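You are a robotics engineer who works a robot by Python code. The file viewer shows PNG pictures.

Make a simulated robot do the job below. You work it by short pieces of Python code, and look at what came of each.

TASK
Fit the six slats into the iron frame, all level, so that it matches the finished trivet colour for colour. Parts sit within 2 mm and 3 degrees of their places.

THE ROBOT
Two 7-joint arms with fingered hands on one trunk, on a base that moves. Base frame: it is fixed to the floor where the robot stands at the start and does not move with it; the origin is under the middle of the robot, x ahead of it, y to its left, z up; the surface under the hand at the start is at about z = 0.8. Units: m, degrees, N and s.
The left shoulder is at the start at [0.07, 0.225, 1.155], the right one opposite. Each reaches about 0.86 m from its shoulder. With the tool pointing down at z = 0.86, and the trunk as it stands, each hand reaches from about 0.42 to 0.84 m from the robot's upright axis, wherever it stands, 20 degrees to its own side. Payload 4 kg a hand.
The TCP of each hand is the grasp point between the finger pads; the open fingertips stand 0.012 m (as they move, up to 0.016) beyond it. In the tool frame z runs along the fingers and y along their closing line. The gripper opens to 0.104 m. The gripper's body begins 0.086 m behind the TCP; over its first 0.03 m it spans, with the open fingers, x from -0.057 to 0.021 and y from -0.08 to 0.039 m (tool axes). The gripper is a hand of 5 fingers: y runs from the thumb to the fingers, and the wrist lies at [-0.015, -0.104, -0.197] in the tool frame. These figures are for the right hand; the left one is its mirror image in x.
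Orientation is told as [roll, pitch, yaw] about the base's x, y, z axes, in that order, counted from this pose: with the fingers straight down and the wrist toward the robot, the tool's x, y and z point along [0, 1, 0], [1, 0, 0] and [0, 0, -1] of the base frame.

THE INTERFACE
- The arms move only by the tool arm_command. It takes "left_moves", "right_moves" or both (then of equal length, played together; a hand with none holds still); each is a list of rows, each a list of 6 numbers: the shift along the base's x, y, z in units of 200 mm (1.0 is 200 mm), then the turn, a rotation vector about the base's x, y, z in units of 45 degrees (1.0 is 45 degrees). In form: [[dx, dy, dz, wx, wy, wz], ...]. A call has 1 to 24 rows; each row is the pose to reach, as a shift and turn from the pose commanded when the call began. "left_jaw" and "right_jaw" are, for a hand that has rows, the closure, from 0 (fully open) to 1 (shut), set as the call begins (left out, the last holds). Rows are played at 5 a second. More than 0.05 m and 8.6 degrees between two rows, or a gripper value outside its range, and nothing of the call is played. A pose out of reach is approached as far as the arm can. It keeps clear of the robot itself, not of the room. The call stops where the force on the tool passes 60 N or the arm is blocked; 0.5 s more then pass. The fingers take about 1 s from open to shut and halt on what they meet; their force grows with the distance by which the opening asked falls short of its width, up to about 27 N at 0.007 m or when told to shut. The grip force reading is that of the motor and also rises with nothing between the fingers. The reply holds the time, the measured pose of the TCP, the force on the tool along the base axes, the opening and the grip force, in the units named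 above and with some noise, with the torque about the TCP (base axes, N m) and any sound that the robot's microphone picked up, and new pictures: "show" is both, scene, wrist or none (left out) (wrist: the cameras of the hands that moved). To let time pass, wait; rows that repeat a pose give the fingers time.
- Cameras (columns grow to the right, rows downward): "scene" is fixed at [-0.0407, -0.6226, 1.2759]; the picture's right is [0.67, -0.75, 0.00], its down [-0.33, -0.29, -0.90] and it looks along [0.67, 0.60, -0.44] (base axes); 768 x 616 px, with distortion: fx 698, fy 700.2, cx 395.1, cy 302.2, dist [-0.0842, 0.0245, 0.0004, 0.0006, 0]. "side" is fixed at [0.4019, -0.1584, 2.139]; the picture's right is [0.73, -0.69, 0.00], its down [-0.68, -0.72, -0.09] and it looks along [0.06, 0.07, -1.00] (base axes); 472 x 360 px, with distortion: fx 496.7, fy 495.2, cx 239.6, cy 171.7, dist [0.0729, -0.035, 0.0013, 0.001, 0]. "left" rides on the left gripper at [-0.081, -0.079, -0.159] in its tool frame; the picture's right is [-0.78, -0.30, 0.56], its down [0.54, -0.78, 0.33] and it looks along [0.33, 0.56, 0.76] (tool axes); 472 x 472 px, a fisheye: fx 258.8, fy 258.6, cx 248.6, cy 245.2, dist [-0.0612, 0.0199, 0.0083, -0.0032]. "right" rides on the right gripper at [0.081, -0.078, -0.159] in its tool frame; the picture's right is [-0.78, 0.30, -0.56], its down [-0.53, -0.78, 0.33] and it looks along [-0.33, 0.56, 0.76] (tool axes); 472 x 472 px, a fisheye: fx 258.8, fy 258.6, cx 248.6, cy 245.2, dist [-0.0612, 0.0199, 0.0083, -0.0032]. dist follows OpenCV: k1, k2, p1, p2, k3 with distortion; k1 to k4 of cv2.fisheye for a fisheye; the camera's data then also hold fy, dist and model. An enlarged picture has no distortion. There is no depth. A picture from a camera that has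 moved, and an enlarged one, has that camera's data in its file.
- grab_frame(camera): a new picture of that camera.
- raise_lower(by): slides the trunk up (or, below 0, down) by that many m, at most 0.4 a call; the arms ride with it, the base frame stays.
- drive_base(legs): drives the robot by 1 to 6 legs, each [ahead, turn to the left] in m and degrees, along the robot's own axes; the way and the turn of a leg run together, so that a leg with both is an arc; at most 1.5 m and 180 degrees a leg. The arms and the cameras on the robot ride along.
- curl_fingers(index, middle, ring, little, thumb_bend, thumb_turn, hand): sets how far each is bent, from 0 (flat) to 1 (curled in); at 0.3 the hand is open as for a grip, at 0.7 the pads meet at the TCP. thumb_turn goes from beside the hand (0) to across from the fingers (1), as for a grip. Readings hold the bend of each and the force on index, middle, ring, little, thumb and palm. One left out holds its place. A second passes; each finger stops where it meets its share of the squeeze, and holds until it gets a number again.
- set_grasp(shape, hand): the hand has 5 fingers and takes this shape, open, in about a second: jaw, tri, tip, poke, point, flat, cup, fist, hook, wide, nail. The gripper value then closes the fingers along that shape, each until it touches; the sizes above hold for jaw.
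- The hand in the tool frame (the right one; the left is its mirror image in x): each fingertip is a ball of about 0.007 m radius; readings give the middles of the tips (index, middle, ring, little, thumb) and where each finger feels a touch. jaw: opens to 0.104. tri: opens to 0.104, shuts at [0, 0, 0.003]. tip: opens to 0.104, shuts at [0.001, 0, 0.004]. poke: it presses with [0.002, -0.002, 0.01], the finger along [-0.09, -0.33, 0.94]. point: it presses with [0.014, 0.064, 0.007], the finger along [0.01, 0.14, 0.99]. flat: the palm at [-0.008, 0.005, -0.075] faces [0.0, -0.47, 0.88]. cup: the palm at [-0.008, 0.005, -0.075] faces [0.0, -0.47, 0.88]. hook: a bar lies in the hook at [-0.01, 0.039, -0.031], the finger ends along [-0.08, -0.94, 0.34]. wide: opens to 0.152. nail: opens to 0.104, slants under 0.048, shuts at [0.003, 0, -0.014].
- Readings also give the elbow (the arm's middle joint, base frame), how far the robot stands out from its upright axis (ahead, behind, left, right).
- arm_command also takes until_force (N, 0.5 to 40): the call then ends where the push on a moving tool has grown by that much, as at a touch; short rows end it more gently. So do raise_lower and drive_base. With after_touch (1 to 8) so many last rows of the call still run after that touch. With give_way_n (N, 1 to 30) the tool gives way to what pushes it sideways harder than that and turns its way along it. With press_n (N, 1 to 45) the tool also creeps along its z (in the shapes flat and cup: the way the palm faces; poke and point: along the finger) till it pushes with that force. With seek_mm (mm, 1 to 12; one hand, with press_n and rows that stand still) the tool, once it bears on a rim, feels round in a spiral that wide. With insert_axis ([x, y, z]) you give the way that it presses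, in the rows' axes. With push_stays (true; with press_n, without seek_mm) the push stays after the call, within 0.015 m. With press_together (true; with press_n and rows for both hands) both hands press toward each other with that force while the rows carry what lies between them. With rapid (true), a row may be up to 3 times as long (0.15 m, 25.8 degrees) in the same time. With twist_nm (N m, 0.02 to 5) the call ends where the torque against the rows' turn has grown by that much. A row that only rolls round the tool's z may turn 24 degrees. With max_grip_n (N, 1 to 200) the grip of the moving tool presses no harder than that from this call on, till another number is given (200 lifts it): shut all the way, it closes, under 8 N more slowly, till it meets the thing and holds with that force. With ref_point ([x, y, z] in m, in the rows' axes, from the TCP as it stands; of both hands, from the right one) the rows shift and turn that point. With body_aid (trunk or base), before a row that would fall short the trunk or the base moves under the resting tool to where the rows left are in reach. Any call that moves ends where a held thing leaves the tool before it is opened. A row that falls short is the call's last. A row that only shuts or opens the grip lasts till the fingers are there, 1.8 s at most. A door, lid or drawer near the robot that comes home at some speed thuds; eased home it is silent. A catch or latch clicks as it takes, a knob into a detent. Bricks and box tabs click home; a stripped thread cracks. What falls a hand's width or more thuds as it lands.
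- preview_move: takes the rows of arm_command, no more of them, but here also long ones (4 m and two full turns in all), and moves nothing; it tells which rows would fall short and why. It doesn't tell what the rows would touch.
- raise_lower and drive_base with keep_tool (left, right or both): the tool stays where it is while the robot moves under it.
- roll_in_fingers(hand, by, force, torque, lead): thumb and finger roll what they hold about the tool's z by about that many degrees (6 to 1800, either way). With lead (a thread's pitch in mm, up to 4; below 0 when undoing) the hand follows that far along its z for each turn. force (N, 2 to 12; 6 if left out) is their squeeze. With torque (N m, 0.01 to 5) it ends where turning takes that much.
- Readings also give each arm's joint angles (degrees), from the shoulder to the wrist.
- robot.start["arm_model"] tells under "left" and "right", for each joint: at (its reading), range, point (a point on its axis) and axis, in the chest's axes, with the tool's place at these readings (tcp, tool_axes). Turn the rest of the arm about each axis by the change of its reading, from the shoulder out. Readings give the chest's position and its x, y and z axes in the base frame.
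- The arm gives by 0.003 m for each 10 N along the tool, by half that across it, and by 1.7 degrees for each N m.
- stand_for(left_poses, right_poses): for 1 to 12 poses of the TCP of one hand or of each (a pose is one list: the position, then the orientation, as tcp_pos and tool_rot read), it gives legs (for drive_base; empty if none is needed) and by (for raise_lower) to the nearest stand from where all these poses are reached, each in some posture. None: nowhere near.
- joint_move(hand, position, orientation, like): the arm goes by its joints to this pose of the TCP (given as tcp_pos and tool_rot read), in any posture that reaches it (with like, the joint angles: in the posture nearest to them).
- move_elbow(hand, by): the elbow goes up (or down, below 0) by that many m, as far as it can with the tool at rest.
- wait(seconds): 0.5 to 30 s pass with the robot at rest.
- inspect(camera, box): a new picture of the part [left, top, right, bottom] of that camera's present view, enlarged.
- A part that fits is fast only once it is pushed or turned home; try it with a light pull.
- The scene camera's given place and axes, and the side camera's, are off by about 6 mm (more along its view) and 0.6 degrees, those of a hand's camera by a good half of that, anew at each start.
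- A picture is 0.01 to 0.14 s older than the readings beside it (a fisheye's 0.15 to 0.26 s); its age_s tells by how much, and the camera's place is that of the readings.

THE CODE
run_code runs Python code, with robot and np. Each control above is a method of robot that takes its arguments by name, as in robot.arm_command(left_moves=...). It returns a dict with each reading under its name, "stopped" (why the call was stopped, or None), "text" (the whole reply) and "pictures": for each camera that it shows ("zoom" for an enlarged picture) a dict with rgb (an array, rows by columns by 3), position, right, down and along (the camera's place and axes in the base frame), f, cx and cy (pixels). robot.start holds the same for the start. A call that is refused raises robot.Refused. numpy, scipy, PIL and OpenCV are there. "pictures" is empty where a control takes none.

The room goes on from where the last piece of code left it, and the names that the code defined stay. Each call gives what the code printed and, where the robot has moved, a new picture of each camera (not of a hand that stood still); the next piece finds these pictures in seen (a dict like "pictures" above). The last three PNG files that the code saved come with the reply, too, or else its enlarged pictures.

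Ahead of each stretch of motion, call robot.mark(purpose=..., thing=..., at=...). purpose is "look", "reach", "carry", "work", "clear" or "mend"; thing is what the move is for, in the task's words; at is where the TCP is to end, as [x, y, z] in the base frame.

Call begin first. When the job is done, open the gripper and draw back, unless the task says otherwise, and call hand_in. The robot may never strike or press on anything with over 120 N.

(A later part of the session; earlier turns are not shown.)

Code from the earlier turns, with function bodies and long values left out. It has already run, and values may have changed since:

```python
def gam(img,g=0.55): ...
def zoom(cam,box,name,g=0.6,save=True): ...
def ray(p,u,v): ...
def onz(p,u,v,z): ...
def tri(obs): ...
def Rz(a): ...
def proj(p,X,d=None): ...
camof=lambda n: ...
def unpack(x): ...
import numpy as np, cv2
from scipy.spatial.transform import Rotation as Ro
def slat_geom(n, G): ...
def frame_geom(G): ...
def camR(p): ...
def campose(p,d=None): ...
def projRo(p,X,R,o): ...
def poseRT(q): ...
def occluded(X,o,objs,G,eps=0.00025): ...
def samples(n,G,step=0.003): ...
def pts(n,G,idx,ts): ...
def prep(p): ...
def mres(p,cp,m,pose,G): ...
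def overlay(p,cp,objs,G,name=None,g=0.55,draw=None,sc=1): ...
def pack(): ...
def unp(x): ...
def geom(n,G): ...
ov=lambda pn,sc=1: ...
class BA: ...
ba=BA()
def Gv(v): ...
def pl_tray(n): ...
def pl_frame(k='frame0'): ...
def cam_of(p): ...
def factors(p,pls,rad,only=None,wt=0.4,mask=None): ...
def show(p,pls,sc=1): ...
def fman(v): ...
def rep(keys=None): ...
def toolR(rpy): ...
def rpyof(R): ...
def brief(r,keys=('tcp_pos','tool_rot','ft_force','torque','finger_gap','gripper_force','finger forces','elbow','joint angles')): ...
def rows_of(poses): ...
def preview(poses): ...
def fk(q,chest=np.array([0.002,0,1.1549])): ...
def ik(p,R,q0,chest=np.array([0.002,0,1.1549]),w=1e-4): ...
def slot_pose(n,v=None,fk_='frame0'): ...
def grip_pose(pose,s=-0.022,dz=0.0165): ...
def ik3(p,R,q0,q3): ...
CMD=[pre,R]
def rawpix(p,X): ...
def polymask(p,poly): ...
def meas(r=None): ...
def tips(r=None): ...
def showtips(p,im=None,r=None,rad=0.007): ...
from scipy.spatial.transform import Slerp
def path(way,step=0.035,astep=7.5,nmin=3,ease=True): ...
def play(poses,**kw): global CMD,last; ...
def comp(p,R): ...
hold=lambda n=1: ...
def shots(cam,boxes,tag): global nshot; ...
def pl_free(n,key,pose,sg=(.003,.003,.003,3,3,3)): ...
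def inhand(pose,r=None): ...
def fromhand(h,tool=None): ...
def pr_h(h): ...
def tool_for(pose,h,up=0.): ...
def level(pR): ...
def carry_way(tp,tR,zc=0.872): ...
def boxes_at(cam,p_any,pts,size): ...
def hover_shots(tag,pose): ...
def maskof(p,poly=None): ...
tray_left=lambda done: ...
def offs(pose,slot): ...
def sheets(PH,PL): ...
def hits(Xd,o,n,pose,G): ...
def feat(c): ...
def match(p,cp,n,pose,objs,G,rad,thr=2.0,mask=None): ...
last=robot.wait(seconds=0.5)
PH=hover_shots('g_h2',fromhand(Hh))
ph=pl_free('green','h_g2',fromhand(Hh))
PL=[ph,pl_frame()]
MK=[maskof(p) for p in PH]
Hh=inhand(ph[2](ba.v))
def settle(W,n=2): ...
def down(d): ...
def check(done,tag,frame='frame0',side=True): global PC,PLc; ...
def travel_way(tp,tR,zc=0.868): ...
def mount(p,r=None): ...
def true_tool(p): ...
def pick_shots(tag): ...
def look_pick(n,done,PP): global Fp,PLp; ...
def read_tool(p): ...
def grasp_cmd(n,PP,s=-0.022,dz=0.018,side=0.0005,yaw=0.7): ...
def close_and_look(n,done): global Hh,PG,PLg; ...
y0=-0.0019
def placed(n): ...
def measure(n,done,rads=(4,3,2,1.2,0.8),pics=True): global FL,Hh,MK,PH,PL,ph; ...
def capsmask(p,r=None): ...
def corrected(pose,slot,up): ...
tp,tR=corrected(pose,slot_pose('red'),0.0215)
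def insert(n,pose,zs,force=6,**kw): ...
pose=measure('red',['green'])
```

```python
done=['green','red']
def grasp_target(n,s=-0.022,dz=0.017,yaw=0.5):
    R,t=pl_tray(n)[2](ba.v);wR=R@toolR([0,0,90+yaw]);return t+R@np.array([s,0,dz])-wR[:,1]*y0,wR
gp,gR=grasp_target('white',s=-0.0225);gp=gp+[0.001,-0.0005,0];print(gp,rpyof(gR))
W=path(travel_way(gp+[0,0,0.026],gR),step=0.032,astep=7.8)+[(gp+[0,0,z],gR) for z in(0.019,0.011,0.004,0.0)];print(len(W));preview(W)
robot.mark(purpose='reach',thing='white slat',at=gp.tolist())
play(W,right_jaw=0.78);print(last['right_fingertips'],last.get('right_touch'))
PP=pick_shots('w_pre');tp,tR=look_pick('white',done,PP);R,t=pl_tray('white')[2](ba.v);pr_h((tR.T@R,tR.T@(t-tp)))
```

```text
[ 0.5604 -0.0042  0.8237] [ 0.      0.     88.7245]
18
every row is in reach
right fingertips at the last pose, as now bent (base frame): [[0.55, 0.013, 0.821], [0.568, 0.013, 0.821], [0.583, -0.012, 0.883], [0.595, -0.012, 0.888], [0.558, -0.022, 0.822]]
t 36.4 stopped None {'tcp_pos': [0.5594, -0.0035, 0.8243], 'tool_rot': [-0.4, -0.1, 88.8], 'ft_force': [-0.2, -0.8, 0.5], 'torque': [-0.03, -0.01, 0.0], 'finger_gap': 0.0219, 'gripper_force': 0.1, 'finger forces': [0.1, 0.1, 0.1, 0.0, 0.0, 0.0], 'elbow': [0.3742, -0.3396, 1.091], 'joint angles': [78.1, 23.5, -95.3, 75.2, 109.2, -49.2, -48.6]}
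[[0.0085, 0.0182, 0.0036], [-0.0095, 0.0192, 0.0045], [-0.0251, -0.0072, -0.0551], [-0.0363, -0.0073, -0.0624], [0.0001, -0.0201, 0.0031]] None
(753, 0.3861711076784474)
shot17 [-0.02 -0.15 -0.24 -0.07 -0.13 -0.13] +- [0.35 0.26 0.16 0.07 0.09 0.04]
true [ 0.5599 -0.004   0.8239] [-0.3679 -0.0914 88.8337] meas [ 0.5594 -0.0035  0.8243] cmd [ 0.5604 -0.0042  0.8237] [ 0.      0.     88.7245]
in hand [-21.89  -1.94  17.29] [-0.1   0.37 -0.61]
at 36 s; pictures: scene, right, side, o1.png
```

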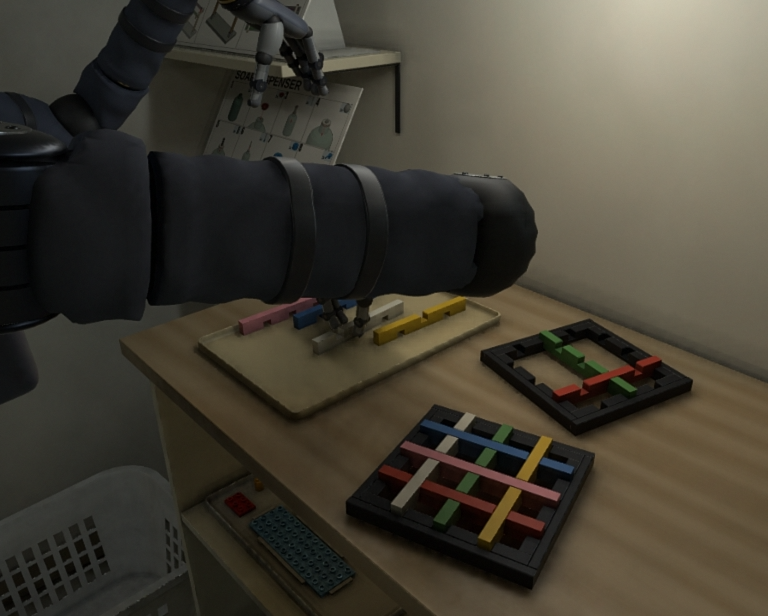

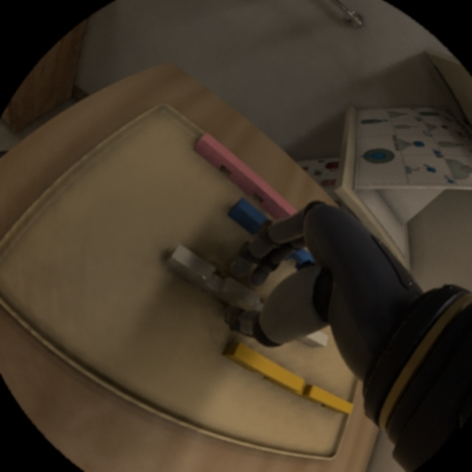

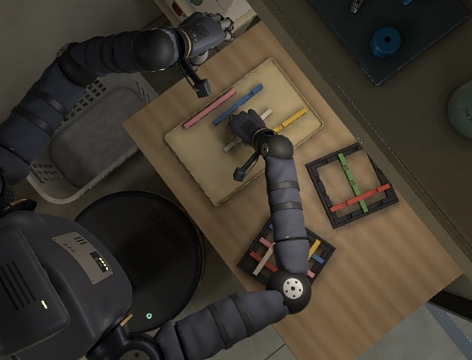

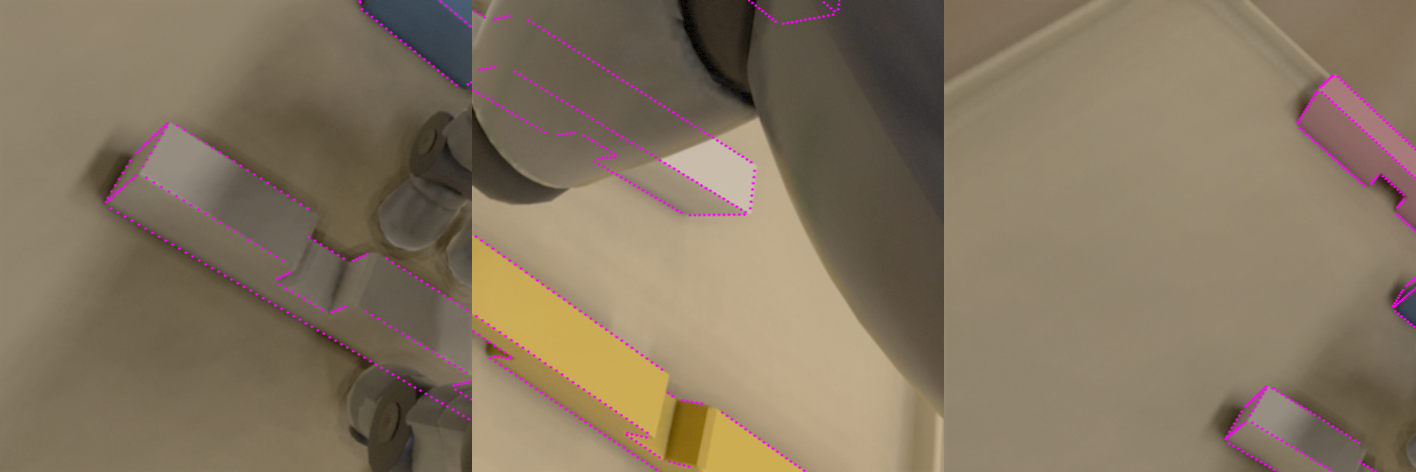

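```python
close_and_look('white',done)
def carry(n,up=0.025,sag=(-1.2,1.0,-1.5)):
    h=(Hh[0]@Ro.from_euler('xyz',sag,degrees=True).as_matrix(),Hh[1])
    tp,tR=tool_for(slot_pose(n),h,up);print(tp,rpyof(tR))
    W=settle(path(carry_way(tp,tR),step=0.03,astep=7.8),3);print(len(W))
    r=robot.preview_move(right_moves=rows_of(W));print(r['text'].split('\n')[0]);assert 'every row' in r['text']
    robot.mark(purpose='carry',thing=n+' slat',at=tool_for(slot_pose(n),h)[0].tolist())
    play(W);print(last['right_fingertips'],last.get('right_touch'));return h
assert min(np.array(last['right_finger forces'])[[0,1,4]])>0.5
Hh=carry('white')
pose=measure('white',done,rads=(6,4,3,2,1.2,0.8))
```

```text
t 37.5 stopped None {'tcp_pos': [0.5594, -0.0035, 0.8242], 'tool_rot': [-0.4, -0.1, 88.8], 'ft_force': [-0.2, -0.4, 0.8], 'torque': [0.0, 0.02, -0.01], 'finger_gap': 0.008, 'gripper_force': 12.2, 'finger forces': [3.9, 3.4, 0.0, 0.1, 7.4, 0.1], 'elbow': [0.3732, -0.3365, 1.0892], 'joint angles': [78.1, 23.5, -95.4, 75.3, 109.1, -49.2, -48.6]}
[[0.0089, 0.0107, 0.0045], [-0.0076, 0.0115, 0.0036], [-0.0249, -0.0072, -0.057], [-0.0363, -0.0075, -0.0627], [0.0004, -0.0121, 0.0035]] [[0.0088, 0.0064, 0.0042], [-0.0073, 0.0061, 0.0036], None, None, [0.0001, -0.0056, 0.0036]]
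(746, 0.30736972361777)
white_g18 [ 0.0002  0.0004  0.0001  0.7397 -0.0347  0.1951] +- [0.0001 0.0001 0.0002 0.4509 0.1474 0.0883]
shot18 [ 0.04 -0.31 -0.04 -0.02 -0.08 -0.13] +- [0.39 0.36 0.17 0.08 0.1  0.05]
in hand [-21.95  -2.01  17.28] [ 0.59  0.35 -0.43]
true [ 0.5601 -0.0035  0.8239] [-0.3903 -0.1424 88.8529] cmd [ 0.5604 -0.0042  0.8237] [ 0.      0.     88.7245]
[ 0.6536 -0.2624  0.8512] [ -1.3885  -0.5688 -18.4651]
20
every row is in reach
t 41.7 stopped None {'tcp_pos': [0.6532, -0.2653, 0.8501], 'tool_rot': [-1.7, -0.7, -18.4], 'ft_force': [0.1, -0.7, -0.8], 'torque': [-0.03, -0.03, 0.02], 'finger_gap': 0.0074, 'gripper_force': 12.2, 'finger forces': [5.7, 5.4, 0.1, 0.0, 11.2, 0.0], 'elbow': [0.3301, -0.432, 1.1492], 'joint angles': [89.4, 42.1, -108.7, 87.0, 50.7, -60.0, 80.0]}
[[0.0082, 0.0105, 0.0038], [-0.0093, 0.0106, 0.0042], [-0.0256, -0.0042, -0.0665], [-0.0364, -0.0048, -0.0698], [-0.0013, -0.0107, 0.0035]] [[0.0081, 0.0062, 0.0044], [-0.0089, 0.0055, 0.0028], None, None, [-0.0008, -0.0052, 0.0027]]
(760, 0.7600422875664549)
h19 [-0.0002  0.0022  0.0001 -1.6069  0.1469  3.1838] +- [0.0001 0.0001 0.0004 0.4739 0.3819 0.0816]
shot19 [-0.08 -0.78 -1.26  0.11  0.17 -0.05] +- [0.4  0.29 0.16 0.06 0.09 0.04]
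offset in slot axes (mm): near end [ 2.4  -2.41 22.84] middle [ 2.26  2.36 22.92] far end [ 2.13  7.13 23.  ] rpy [-1.74 -0.06  3.28]
in hand [-22.36  -0.28  18.87] [-2.3   1.73  1.21]
true [ 0.6535 -0.2642  0.8506] [ -1.7699  -0.5999 -18.3166] cmd [ 0.6536 -0.2624  0.8512] [ -1.3885  -0.5688 -18.4651]
at 42 s; pictures: scene, right, side, o1.png, o2.png, o3.png
```

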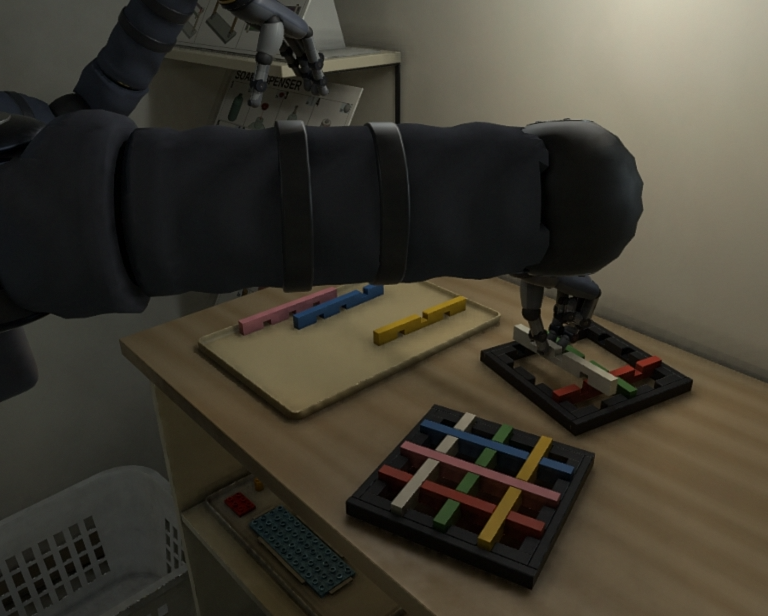

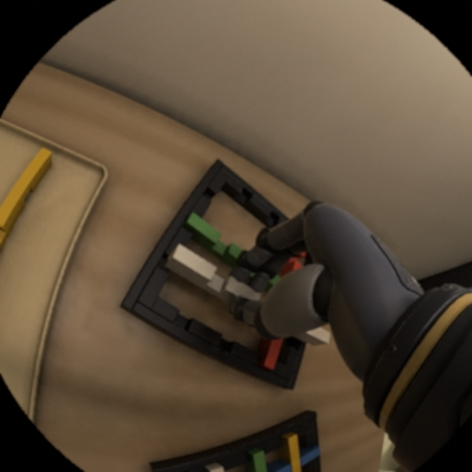

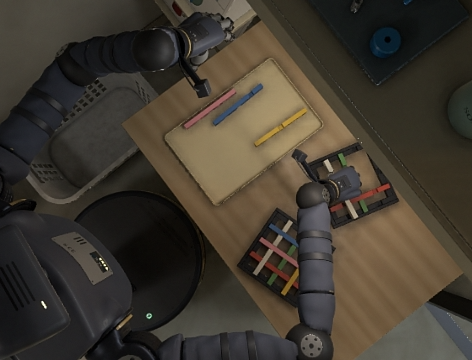

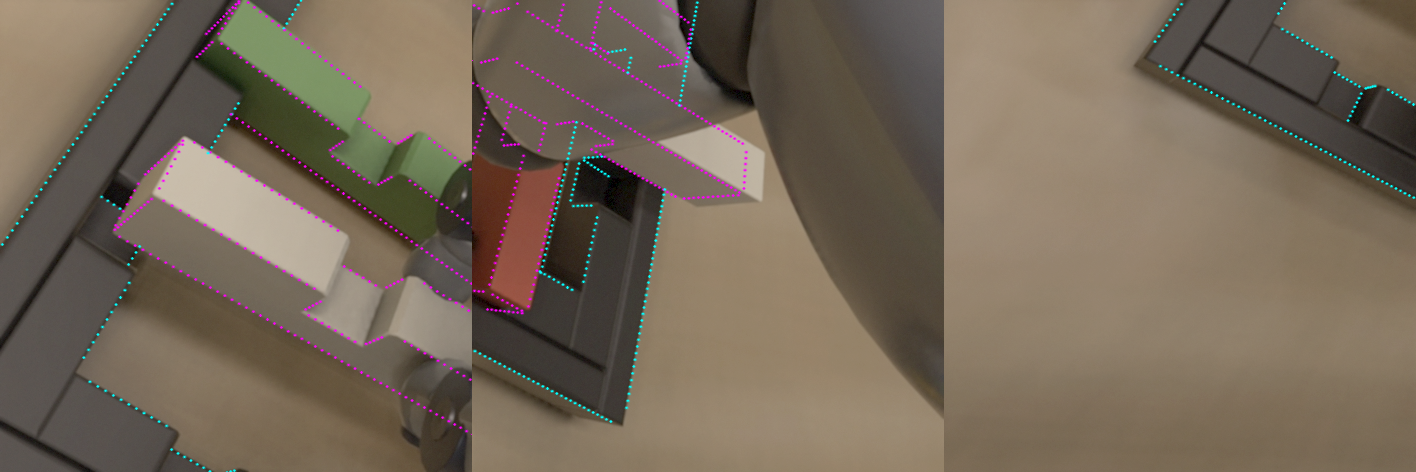

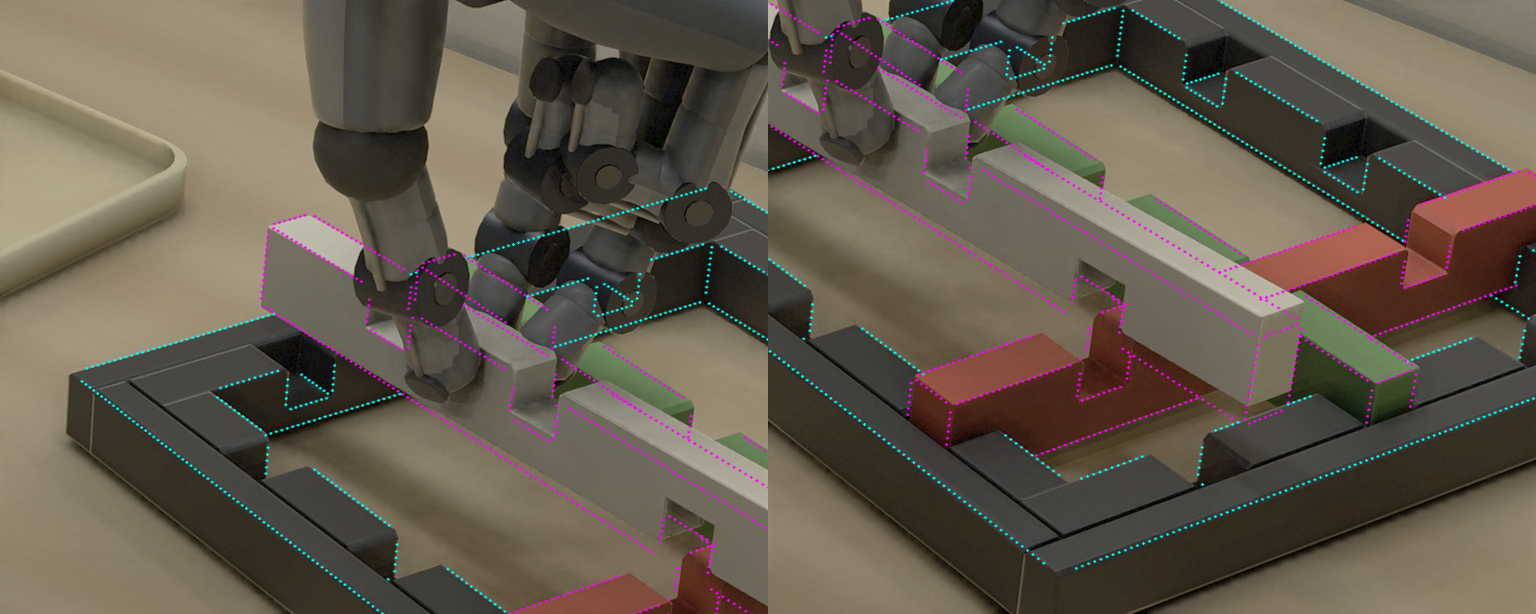

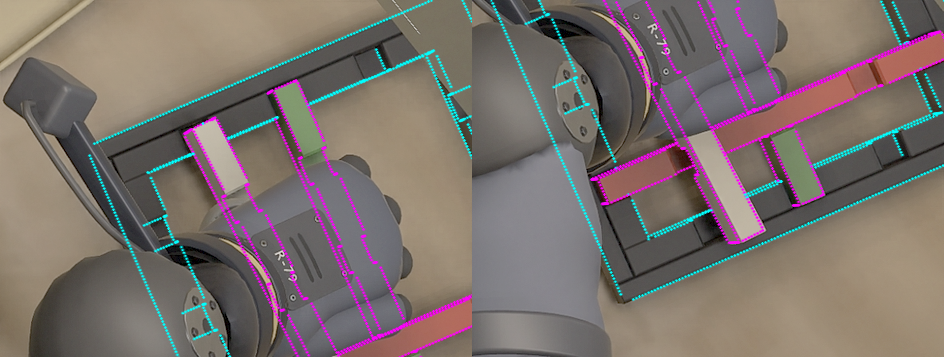

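```python
def score(F,n=None):
    return sum(float((1/(1+(f[1](ba.v)/0.8)**2)*(f[2]/0.4)**2).sum()) for f in F)
def refit(n,starts=((0,0),(-1.5,0),(1.5,0),(-3,0),(0,2),(0,-2)),pics=True):
    global Hh,FL
    tag=ph[1][0];sk=PH[0]['shot'];v0=ba.v[tag].copy();best=None
    for dp,dy in starts:
        ba.v[tag]=v0+[0,0.022*np.radians(dy),-0.022*np.radians(dp),0,dp,dy]
        for rad in(3,2,1.2):
            F=sum([factors(p,PL,rad,mask=m,only=[n]) for p,m in zip(PH,MK)],[]);ba.solve(F,free=[tag],it=3,c=4 if rad>2.5 else 2)
        s=score(F);print('  start',dp,dy,round(s),ba.v[tag][3:].round(2))
        if best is None or s>best[0]: best=(s,ba.v[tag].copy())
    ba.v[tag]=best[1]
    for rad in(1.2,0.8):
        FL=sum([factors(p,PL,rad,mask=m,only=[n,'frame']) for p,m in zip(PH,MK)],[]);q=ba.solve(FL,free=[tag,sk],it=4)
    print(q);rep([tag,sk]);pose=ph[2](ba.v);offs(pose,slot_pose(n));tp,tR=true_tool(PH[0]);Hh=(tR.T@pose[0],tR.T@(pose[1]-tp));pr_h(Hh)
    if pics: sheets(PH,PL)
    return pose
pose=refit('white')
```

```text
start 0 0 282 [-1.98 -1.68  2.99]
  start -1.5 0 264 [-2.02 -1.73  2.91]
  start 1.5 0 336 [-1.96 -1.6   3.14]
  start -3 0 265 [-2.   -1.72  2.92]
  start 0 2 340 [-1.98 -1.59  3.14]
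  start 0 -2 258 [-2.02 -1.74  2.87]
(1056, 0.4403330356618488)
h19 [ 0.0001  0.0021  0.0021 -2.0026 -1.5775  3.16  ] +- [0.0001 0.0001 0.0001 0.3363 0.066  0.0609]
shot19 [ 0.22 -0.53 -1.18  0.15  0.13 -0.04] +- [0.36 0.26 0.15 0.06 0.08 0.04]
offset in slot axes (mm): near end [ 2.76 -2.56 22.33] middle [ 2.58  2.23 24.91] far end [ 2.4   7.01 27.49] rpy [-2.18 -1.77  3.29]
in hand [-22.55  -0.42  16.83] [-2.75 -0.04  1.21]
at 42 s; pictures: o1.png, o2.png, o3.png
```

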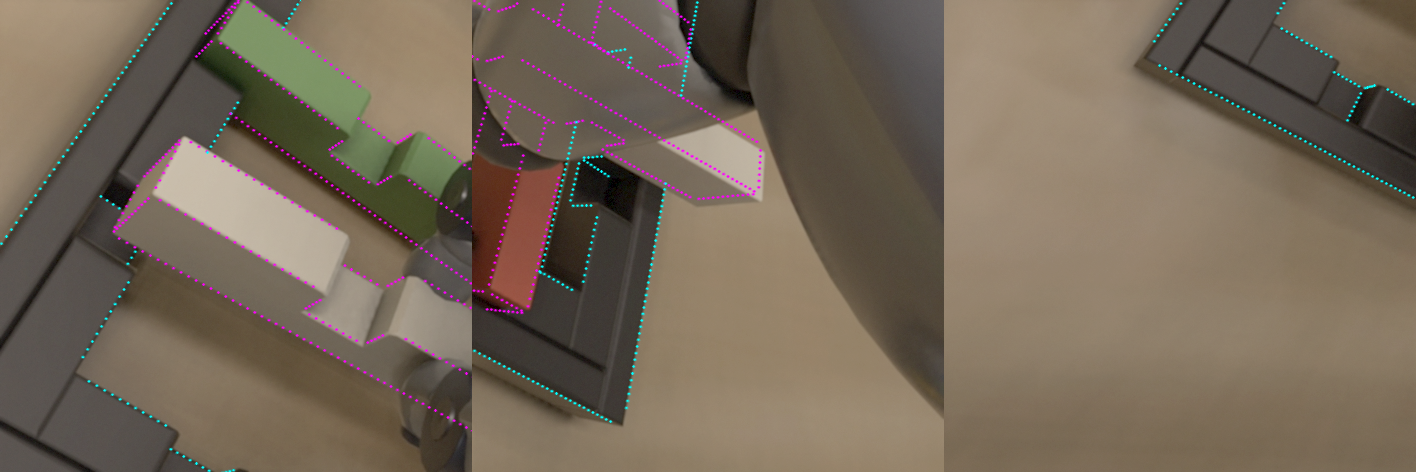

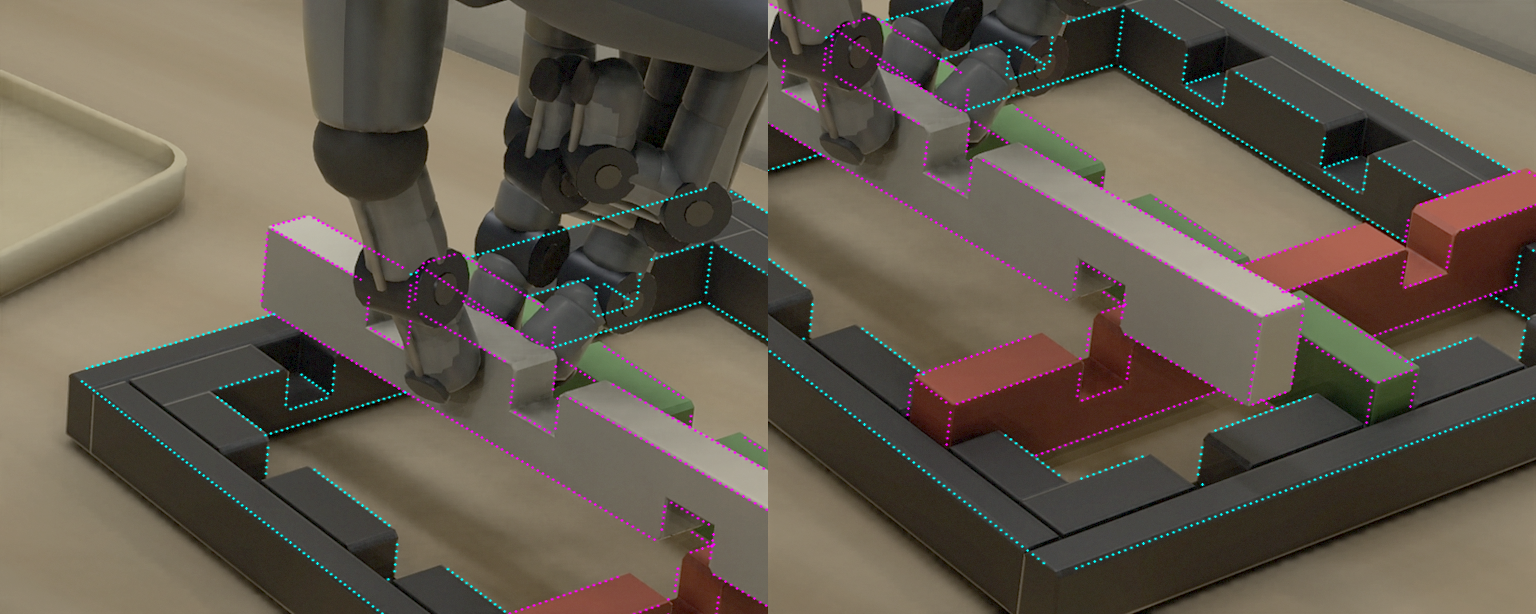

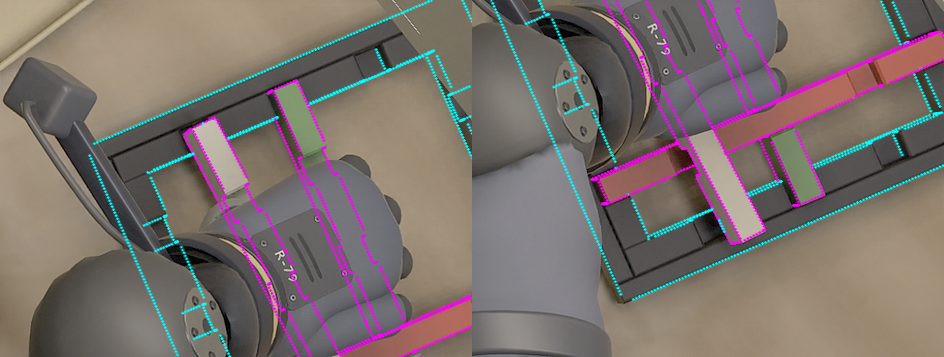

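```python
def align(n,pose,up=0.0215):
    tp,tR=corrected(pose,slot_pose(n),up);print(tp,rpyof(tR))
    play(settle(path([(tp,tR)],step=0.005,astep=2,nmin=2,ease=False),3));print(last['right_fingertips'])
align('white',pose)
pose=measure('white',done,rads=(3,2,1.2,0.8))
```

```text
[ 0.6529 -0.2599  0.8485] [  0.4318  -2.7082 -21.7693]
t 43.0 stopped None {'tcp_pos': [0.6529, -0.2595, 0.8494], 'tool_rot': [0.3, -2.6, -21.7], 'ft_force': [0.1, 0.4, 0.1], 'torque': [0.04, 0.02, -0.02], 'finger_gap': 0.0074, 'gripper_force': 12.1, 'finger forces': [5.7, 5.5, 0.0, 0.0, 11.2, 0.1], 'elbow': [0.3292, -0.4313, 1.145], 'joint angles': [88.2, 42.3, -108.2, 88.8, 46.6, -61.3, 86.6]}
[[0.0082, 0.0105, 0.0038], [-0.0093, 0.0106, 0.0042], [-0.0256, -0.0042, -0.0665], [-0.0364, -0.0048, -0.0698], [-0.0013, -0.0107, 0.0035]]
(1112, 0.375415669204266)
h20 [ 0.0016  0.0005  0.0011  0.0087 -0.0195  0.2145] +- [0.0001 0.0001 0.0001 0.2958 0.0682 0.0504]
shot20 [ 0.81 -0.3   1.22  0.02  0.22 -0.05] +- [0.34 0.24 0.14 0.05 0.08 0.04]
offset in slot axes (mm): near end [-1.31 -1.09 22.42] middle [-1.31 -0.76 22.22] far end [-1.31 -0.44 22.01] rpy [-0.05  0.14  0.23]
in hand [-22.58  -1.32  15.84] [-2.85  0.15  1.45]
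true [ 0.6533 -0.2608  0.8476] [  0.0619  -2.8    -21.618 ] cmd [ 0.6529 -0.2599  0.8485] [  0.4318  -2.7082 -21.7693]
at 43 s; pictures: scene, right, side, o1.png, o2.png, o3.png
```

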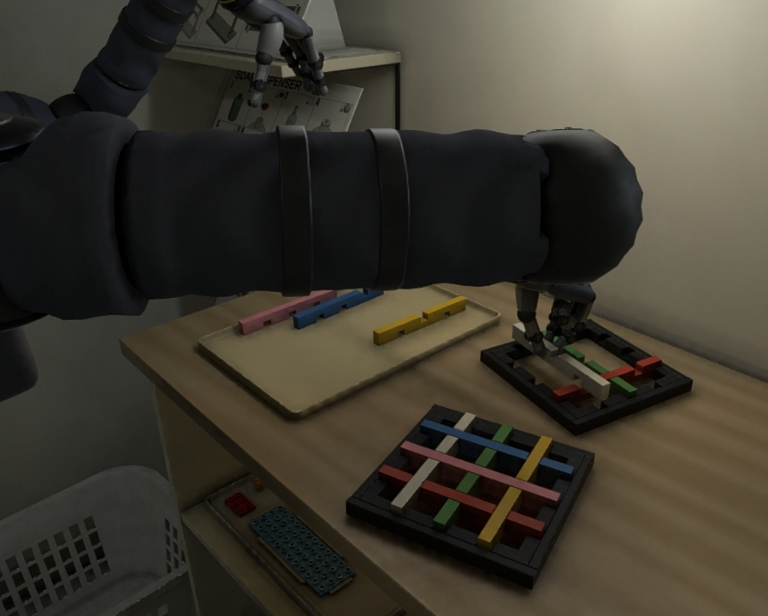

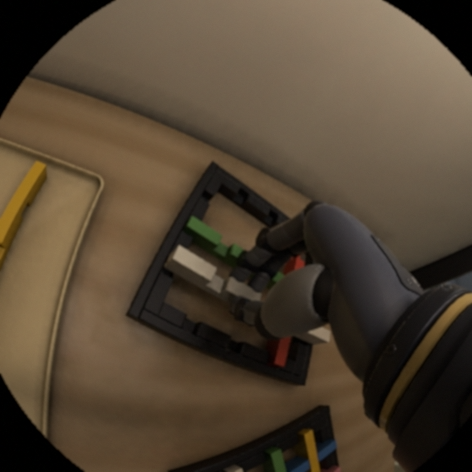

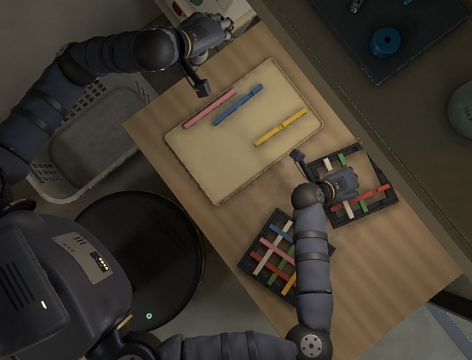

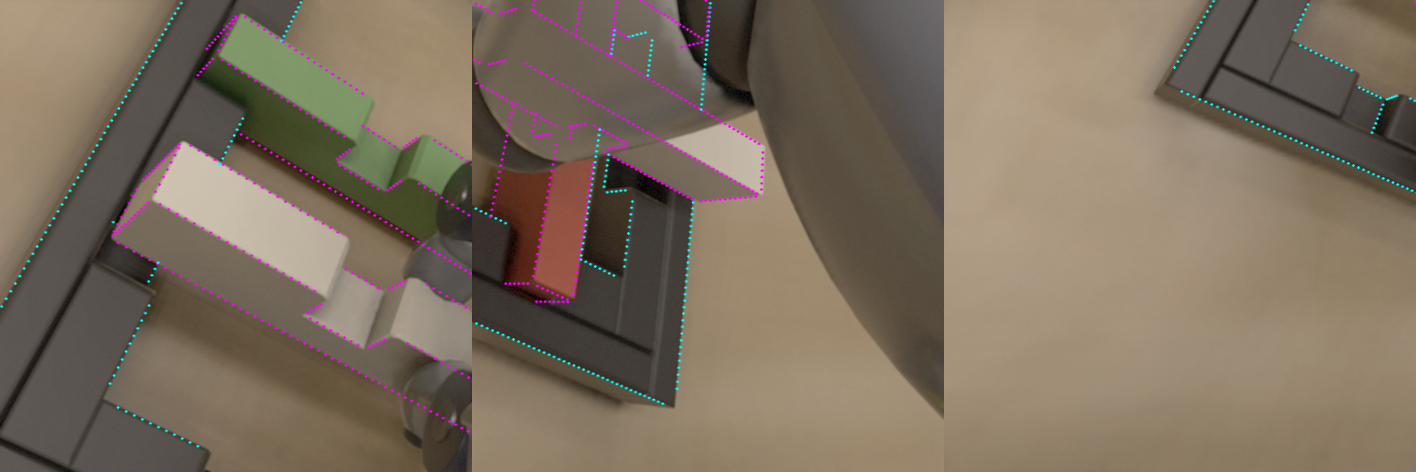

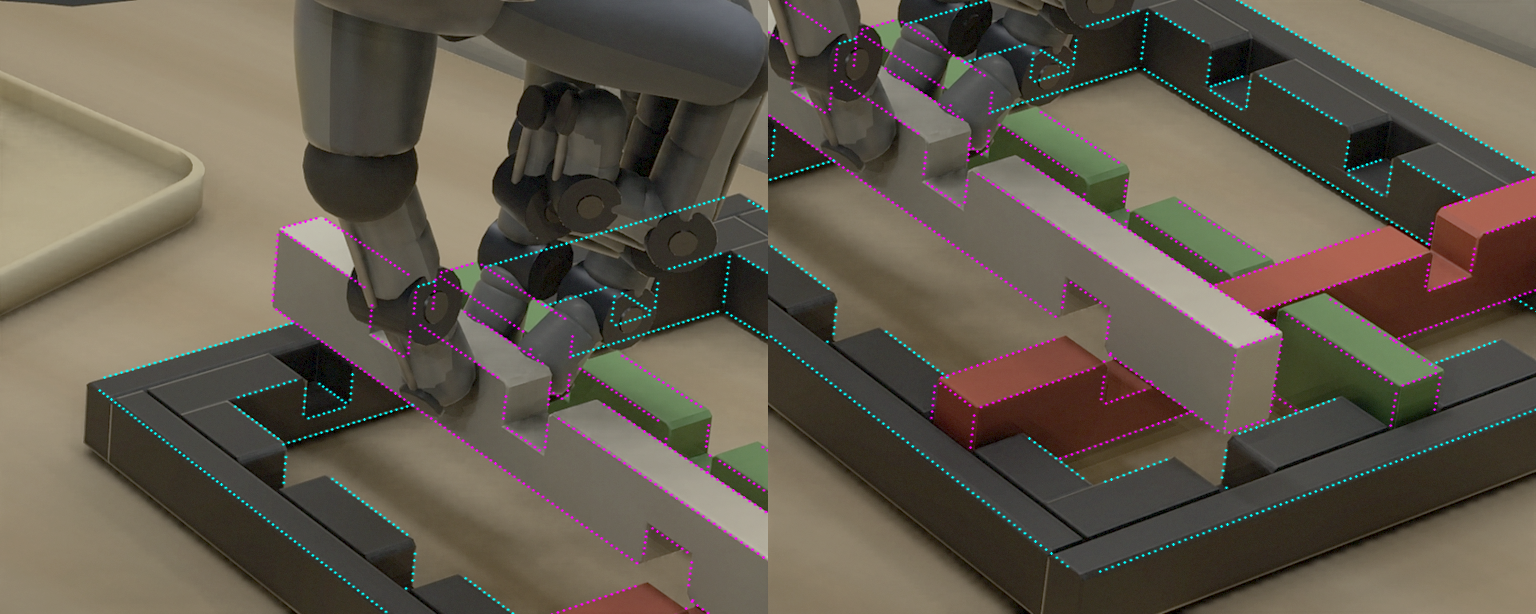

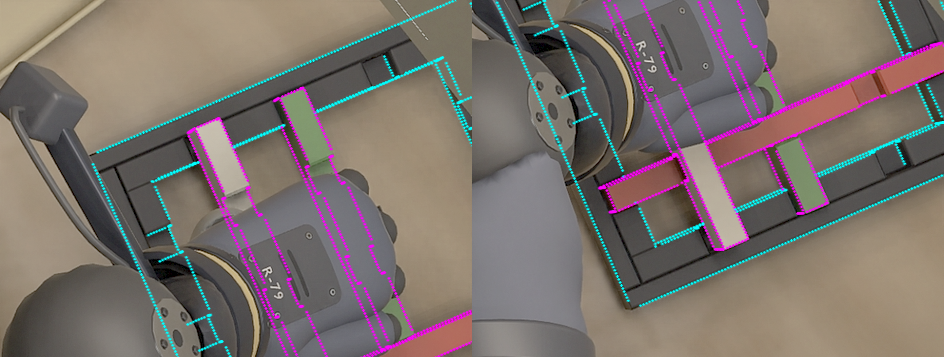

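```python
insert('white',pose,[0.020,0.0165,0.0135,0.0135,0.0135],force=4)
pose=measure('white',done,rads=(3,2,1.2,0.8))
```

```text
t 44.2 stopped None {'tcp_pos': [0.6523, -0.2622, 0.8402], 'tool_rot': [0.1, -3.0, -22.1], 'ft_force': [-0.3, -0.1, -0.1], 'torque': [0.01, -0.01, -0.01], 'finger_gap': 0.0074, 'gripper_force': 11.7, 'finger forces': [6.1, 4.9, 0.0, 0.1, 11.0, 0.1], 'elbow': [0.3266, -0.4324, 1.1395], 'joint angles': [87.2, 42.0, -108.4, 88.4, 45.1, -61.2, 87.9]}
[[0.0091, 0.0097, 0.004], [-0.0085, 0.0111, 0.0024], [-0.0256, -0.0042, -0.0665], [-0.0364, -0.0048, -0.0698], [-0.0013, -0.012, 0.0039]] [[0.009, 0.0046, 0.0028], [-0.0089, 0.0065, 0.0035], None, None, [-0.0006, -0.0061, 0.0025]] []
(1092, 0.45625709072190757)
h21 [ 0.0007  0.0017 -0.0015  2.8205  1.5648  0.9864] +- [0.0001 0.0001 0.0001 0.2968 0.0726 0.0513]
shot21 [ 0.41  0.28  1.68 -0.04  0.13 -0.03] +- [0.35 0.23 0.15 0.05 0.08 0.04]
offset in slot axes (mm): near end [-0.54 -0.97 15.65] middle [-0.58  0.26 13.21] far end [-0.63  1.48 10.76] rpy [3.03 1.68 0.84]
in hand [-21.76  -0.57  16.53] [-0.04  1.87  2.43]
true [ 0.6531 -0.2623  0.8392] [ -0.0577  -3.0689 -22.0691] cmd [ 0.6532 -0.2614  0.8398] [  0.2936  -2.764  -21.9881]
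at 44 s; pictures: scene, right, side, o1.png, o2.png, o3.png
```

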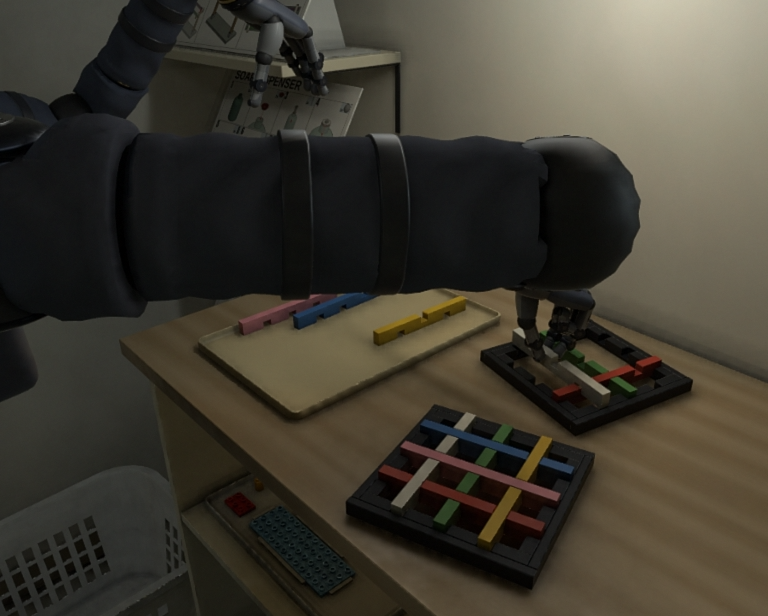

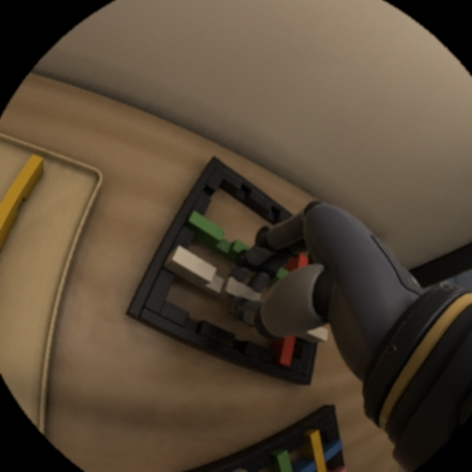

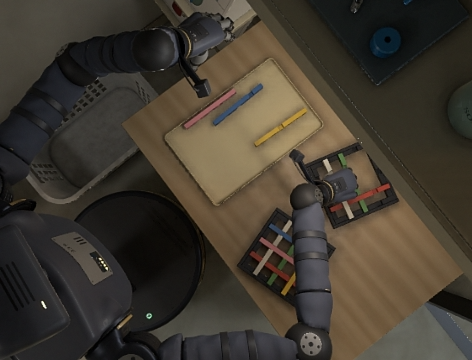

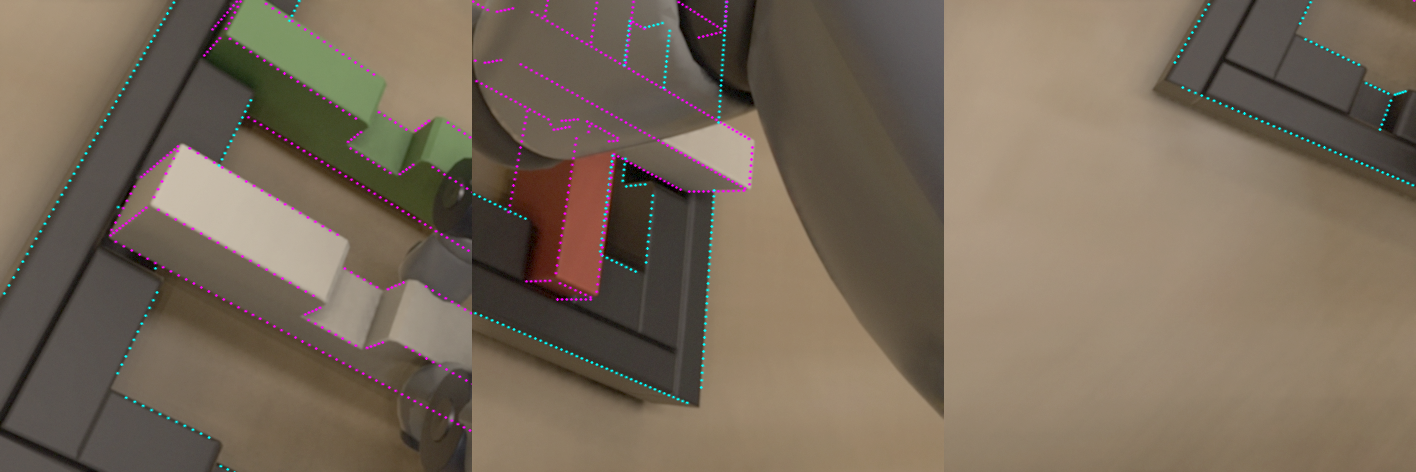

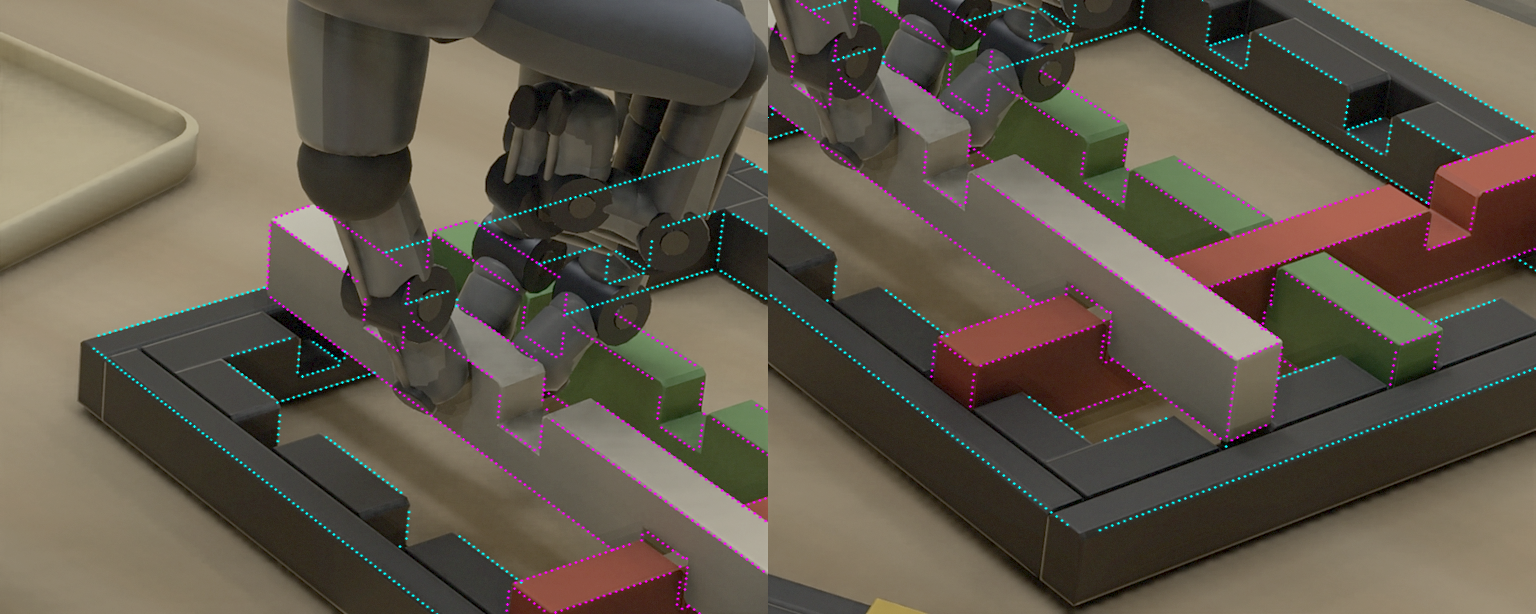

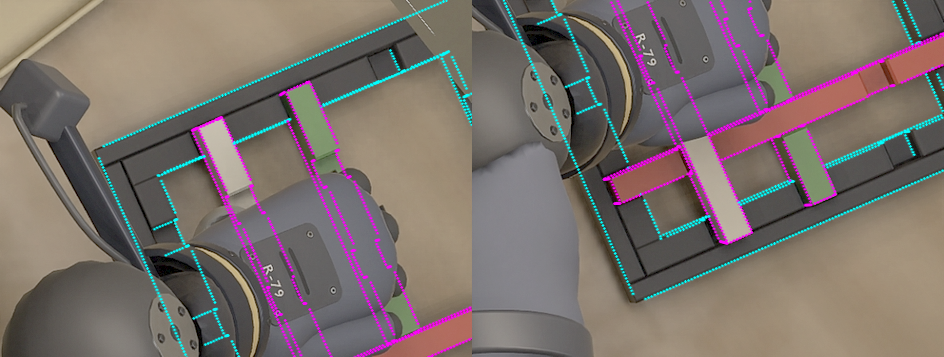

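```python
s=slot_pose('white');a=corrected(pose,s,0.0135);mid=((CMD[0]+a[0])/2,Slerp([0,1],Ro.from_matrix([CMD[1],a[1]]))(0.5).as_matrix())
W=[mid,a]+[corrected(pose,s,z) for z in(0.0118,0.009,0.006,0.003,0.0006,0.0006)]
play(W,until_force=6);print(last['right_fingertips'],last.get('right_touch'))
pose=measure('white',done,rads=(3,2,1.2,0.8))
```

```text
t 46.0 stopped None {'tcp_pos': [0.6525, -0.2623, 0.8291], 'tool_rot': [-1.5, -0.2, -22.6], 'ft_force': [1.9, -0.2, 0.3], 'torque': [-0.01, -0.01, -0.04], 'finger_gap': 0.0074, 'gripper_force': 12.5, 'finger forces': [6.3, 5.4, 0.0, 0.0, 10.8, 0.0], 'elbow': [0.3345, -0.4271, 1.136], 'joint angles': [86.3, 40.1, -108.1, 84.7, 48.7, -61.7, 84.6]}
[[0.0091, 0.0097, 0.004], [-0.0085, 0.0111, 0.0024], [-0.0256, -0.0042, -0.0665], [-0.0364, -0.0048, -0.0698], [-0.0013, -0.012, 0.0039]] [[0.0091, 0.0048, 0.0038], [-0.0088, 0.0059, 0.0037], None, None, [-0.0017, -0.0059, 0.003]]
(903, 0.44071312150696096)
h22 [ 0.0004  0.0021 -0.0003  0.8646 -0.3703 -0.196 ] +- [0.0001 0.0001 0.0001 0.3412 0.0791 0.0664]
shot22 [ 0.51 -0.45  0.67  0.22  0.04 -0.02] +- [0.37 0.25 0.17 0.06 0.09 0.04]
offset in slot axes (mm): near end [ 0.77 -0.43  1.56] middle [ 0.77 -0.34  1.82] far end [ 0.77 -0.25  2.08] rpy [ 0.88 -0.18  0.06]
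in hand [-21.96  -0.17  17.  ] [0.63 1.48 2.1 ]
true [ 0.6528 -0.2629  0.8277] [ -1.6477  -0.3039 -22.4211] cmd [ 0.654  -0.2618  0.8265] [ -1.5088   0.1912 -22.7465]
at 46 s; pictures: scene, right, side, o1.png, o2.png, o3.png
```

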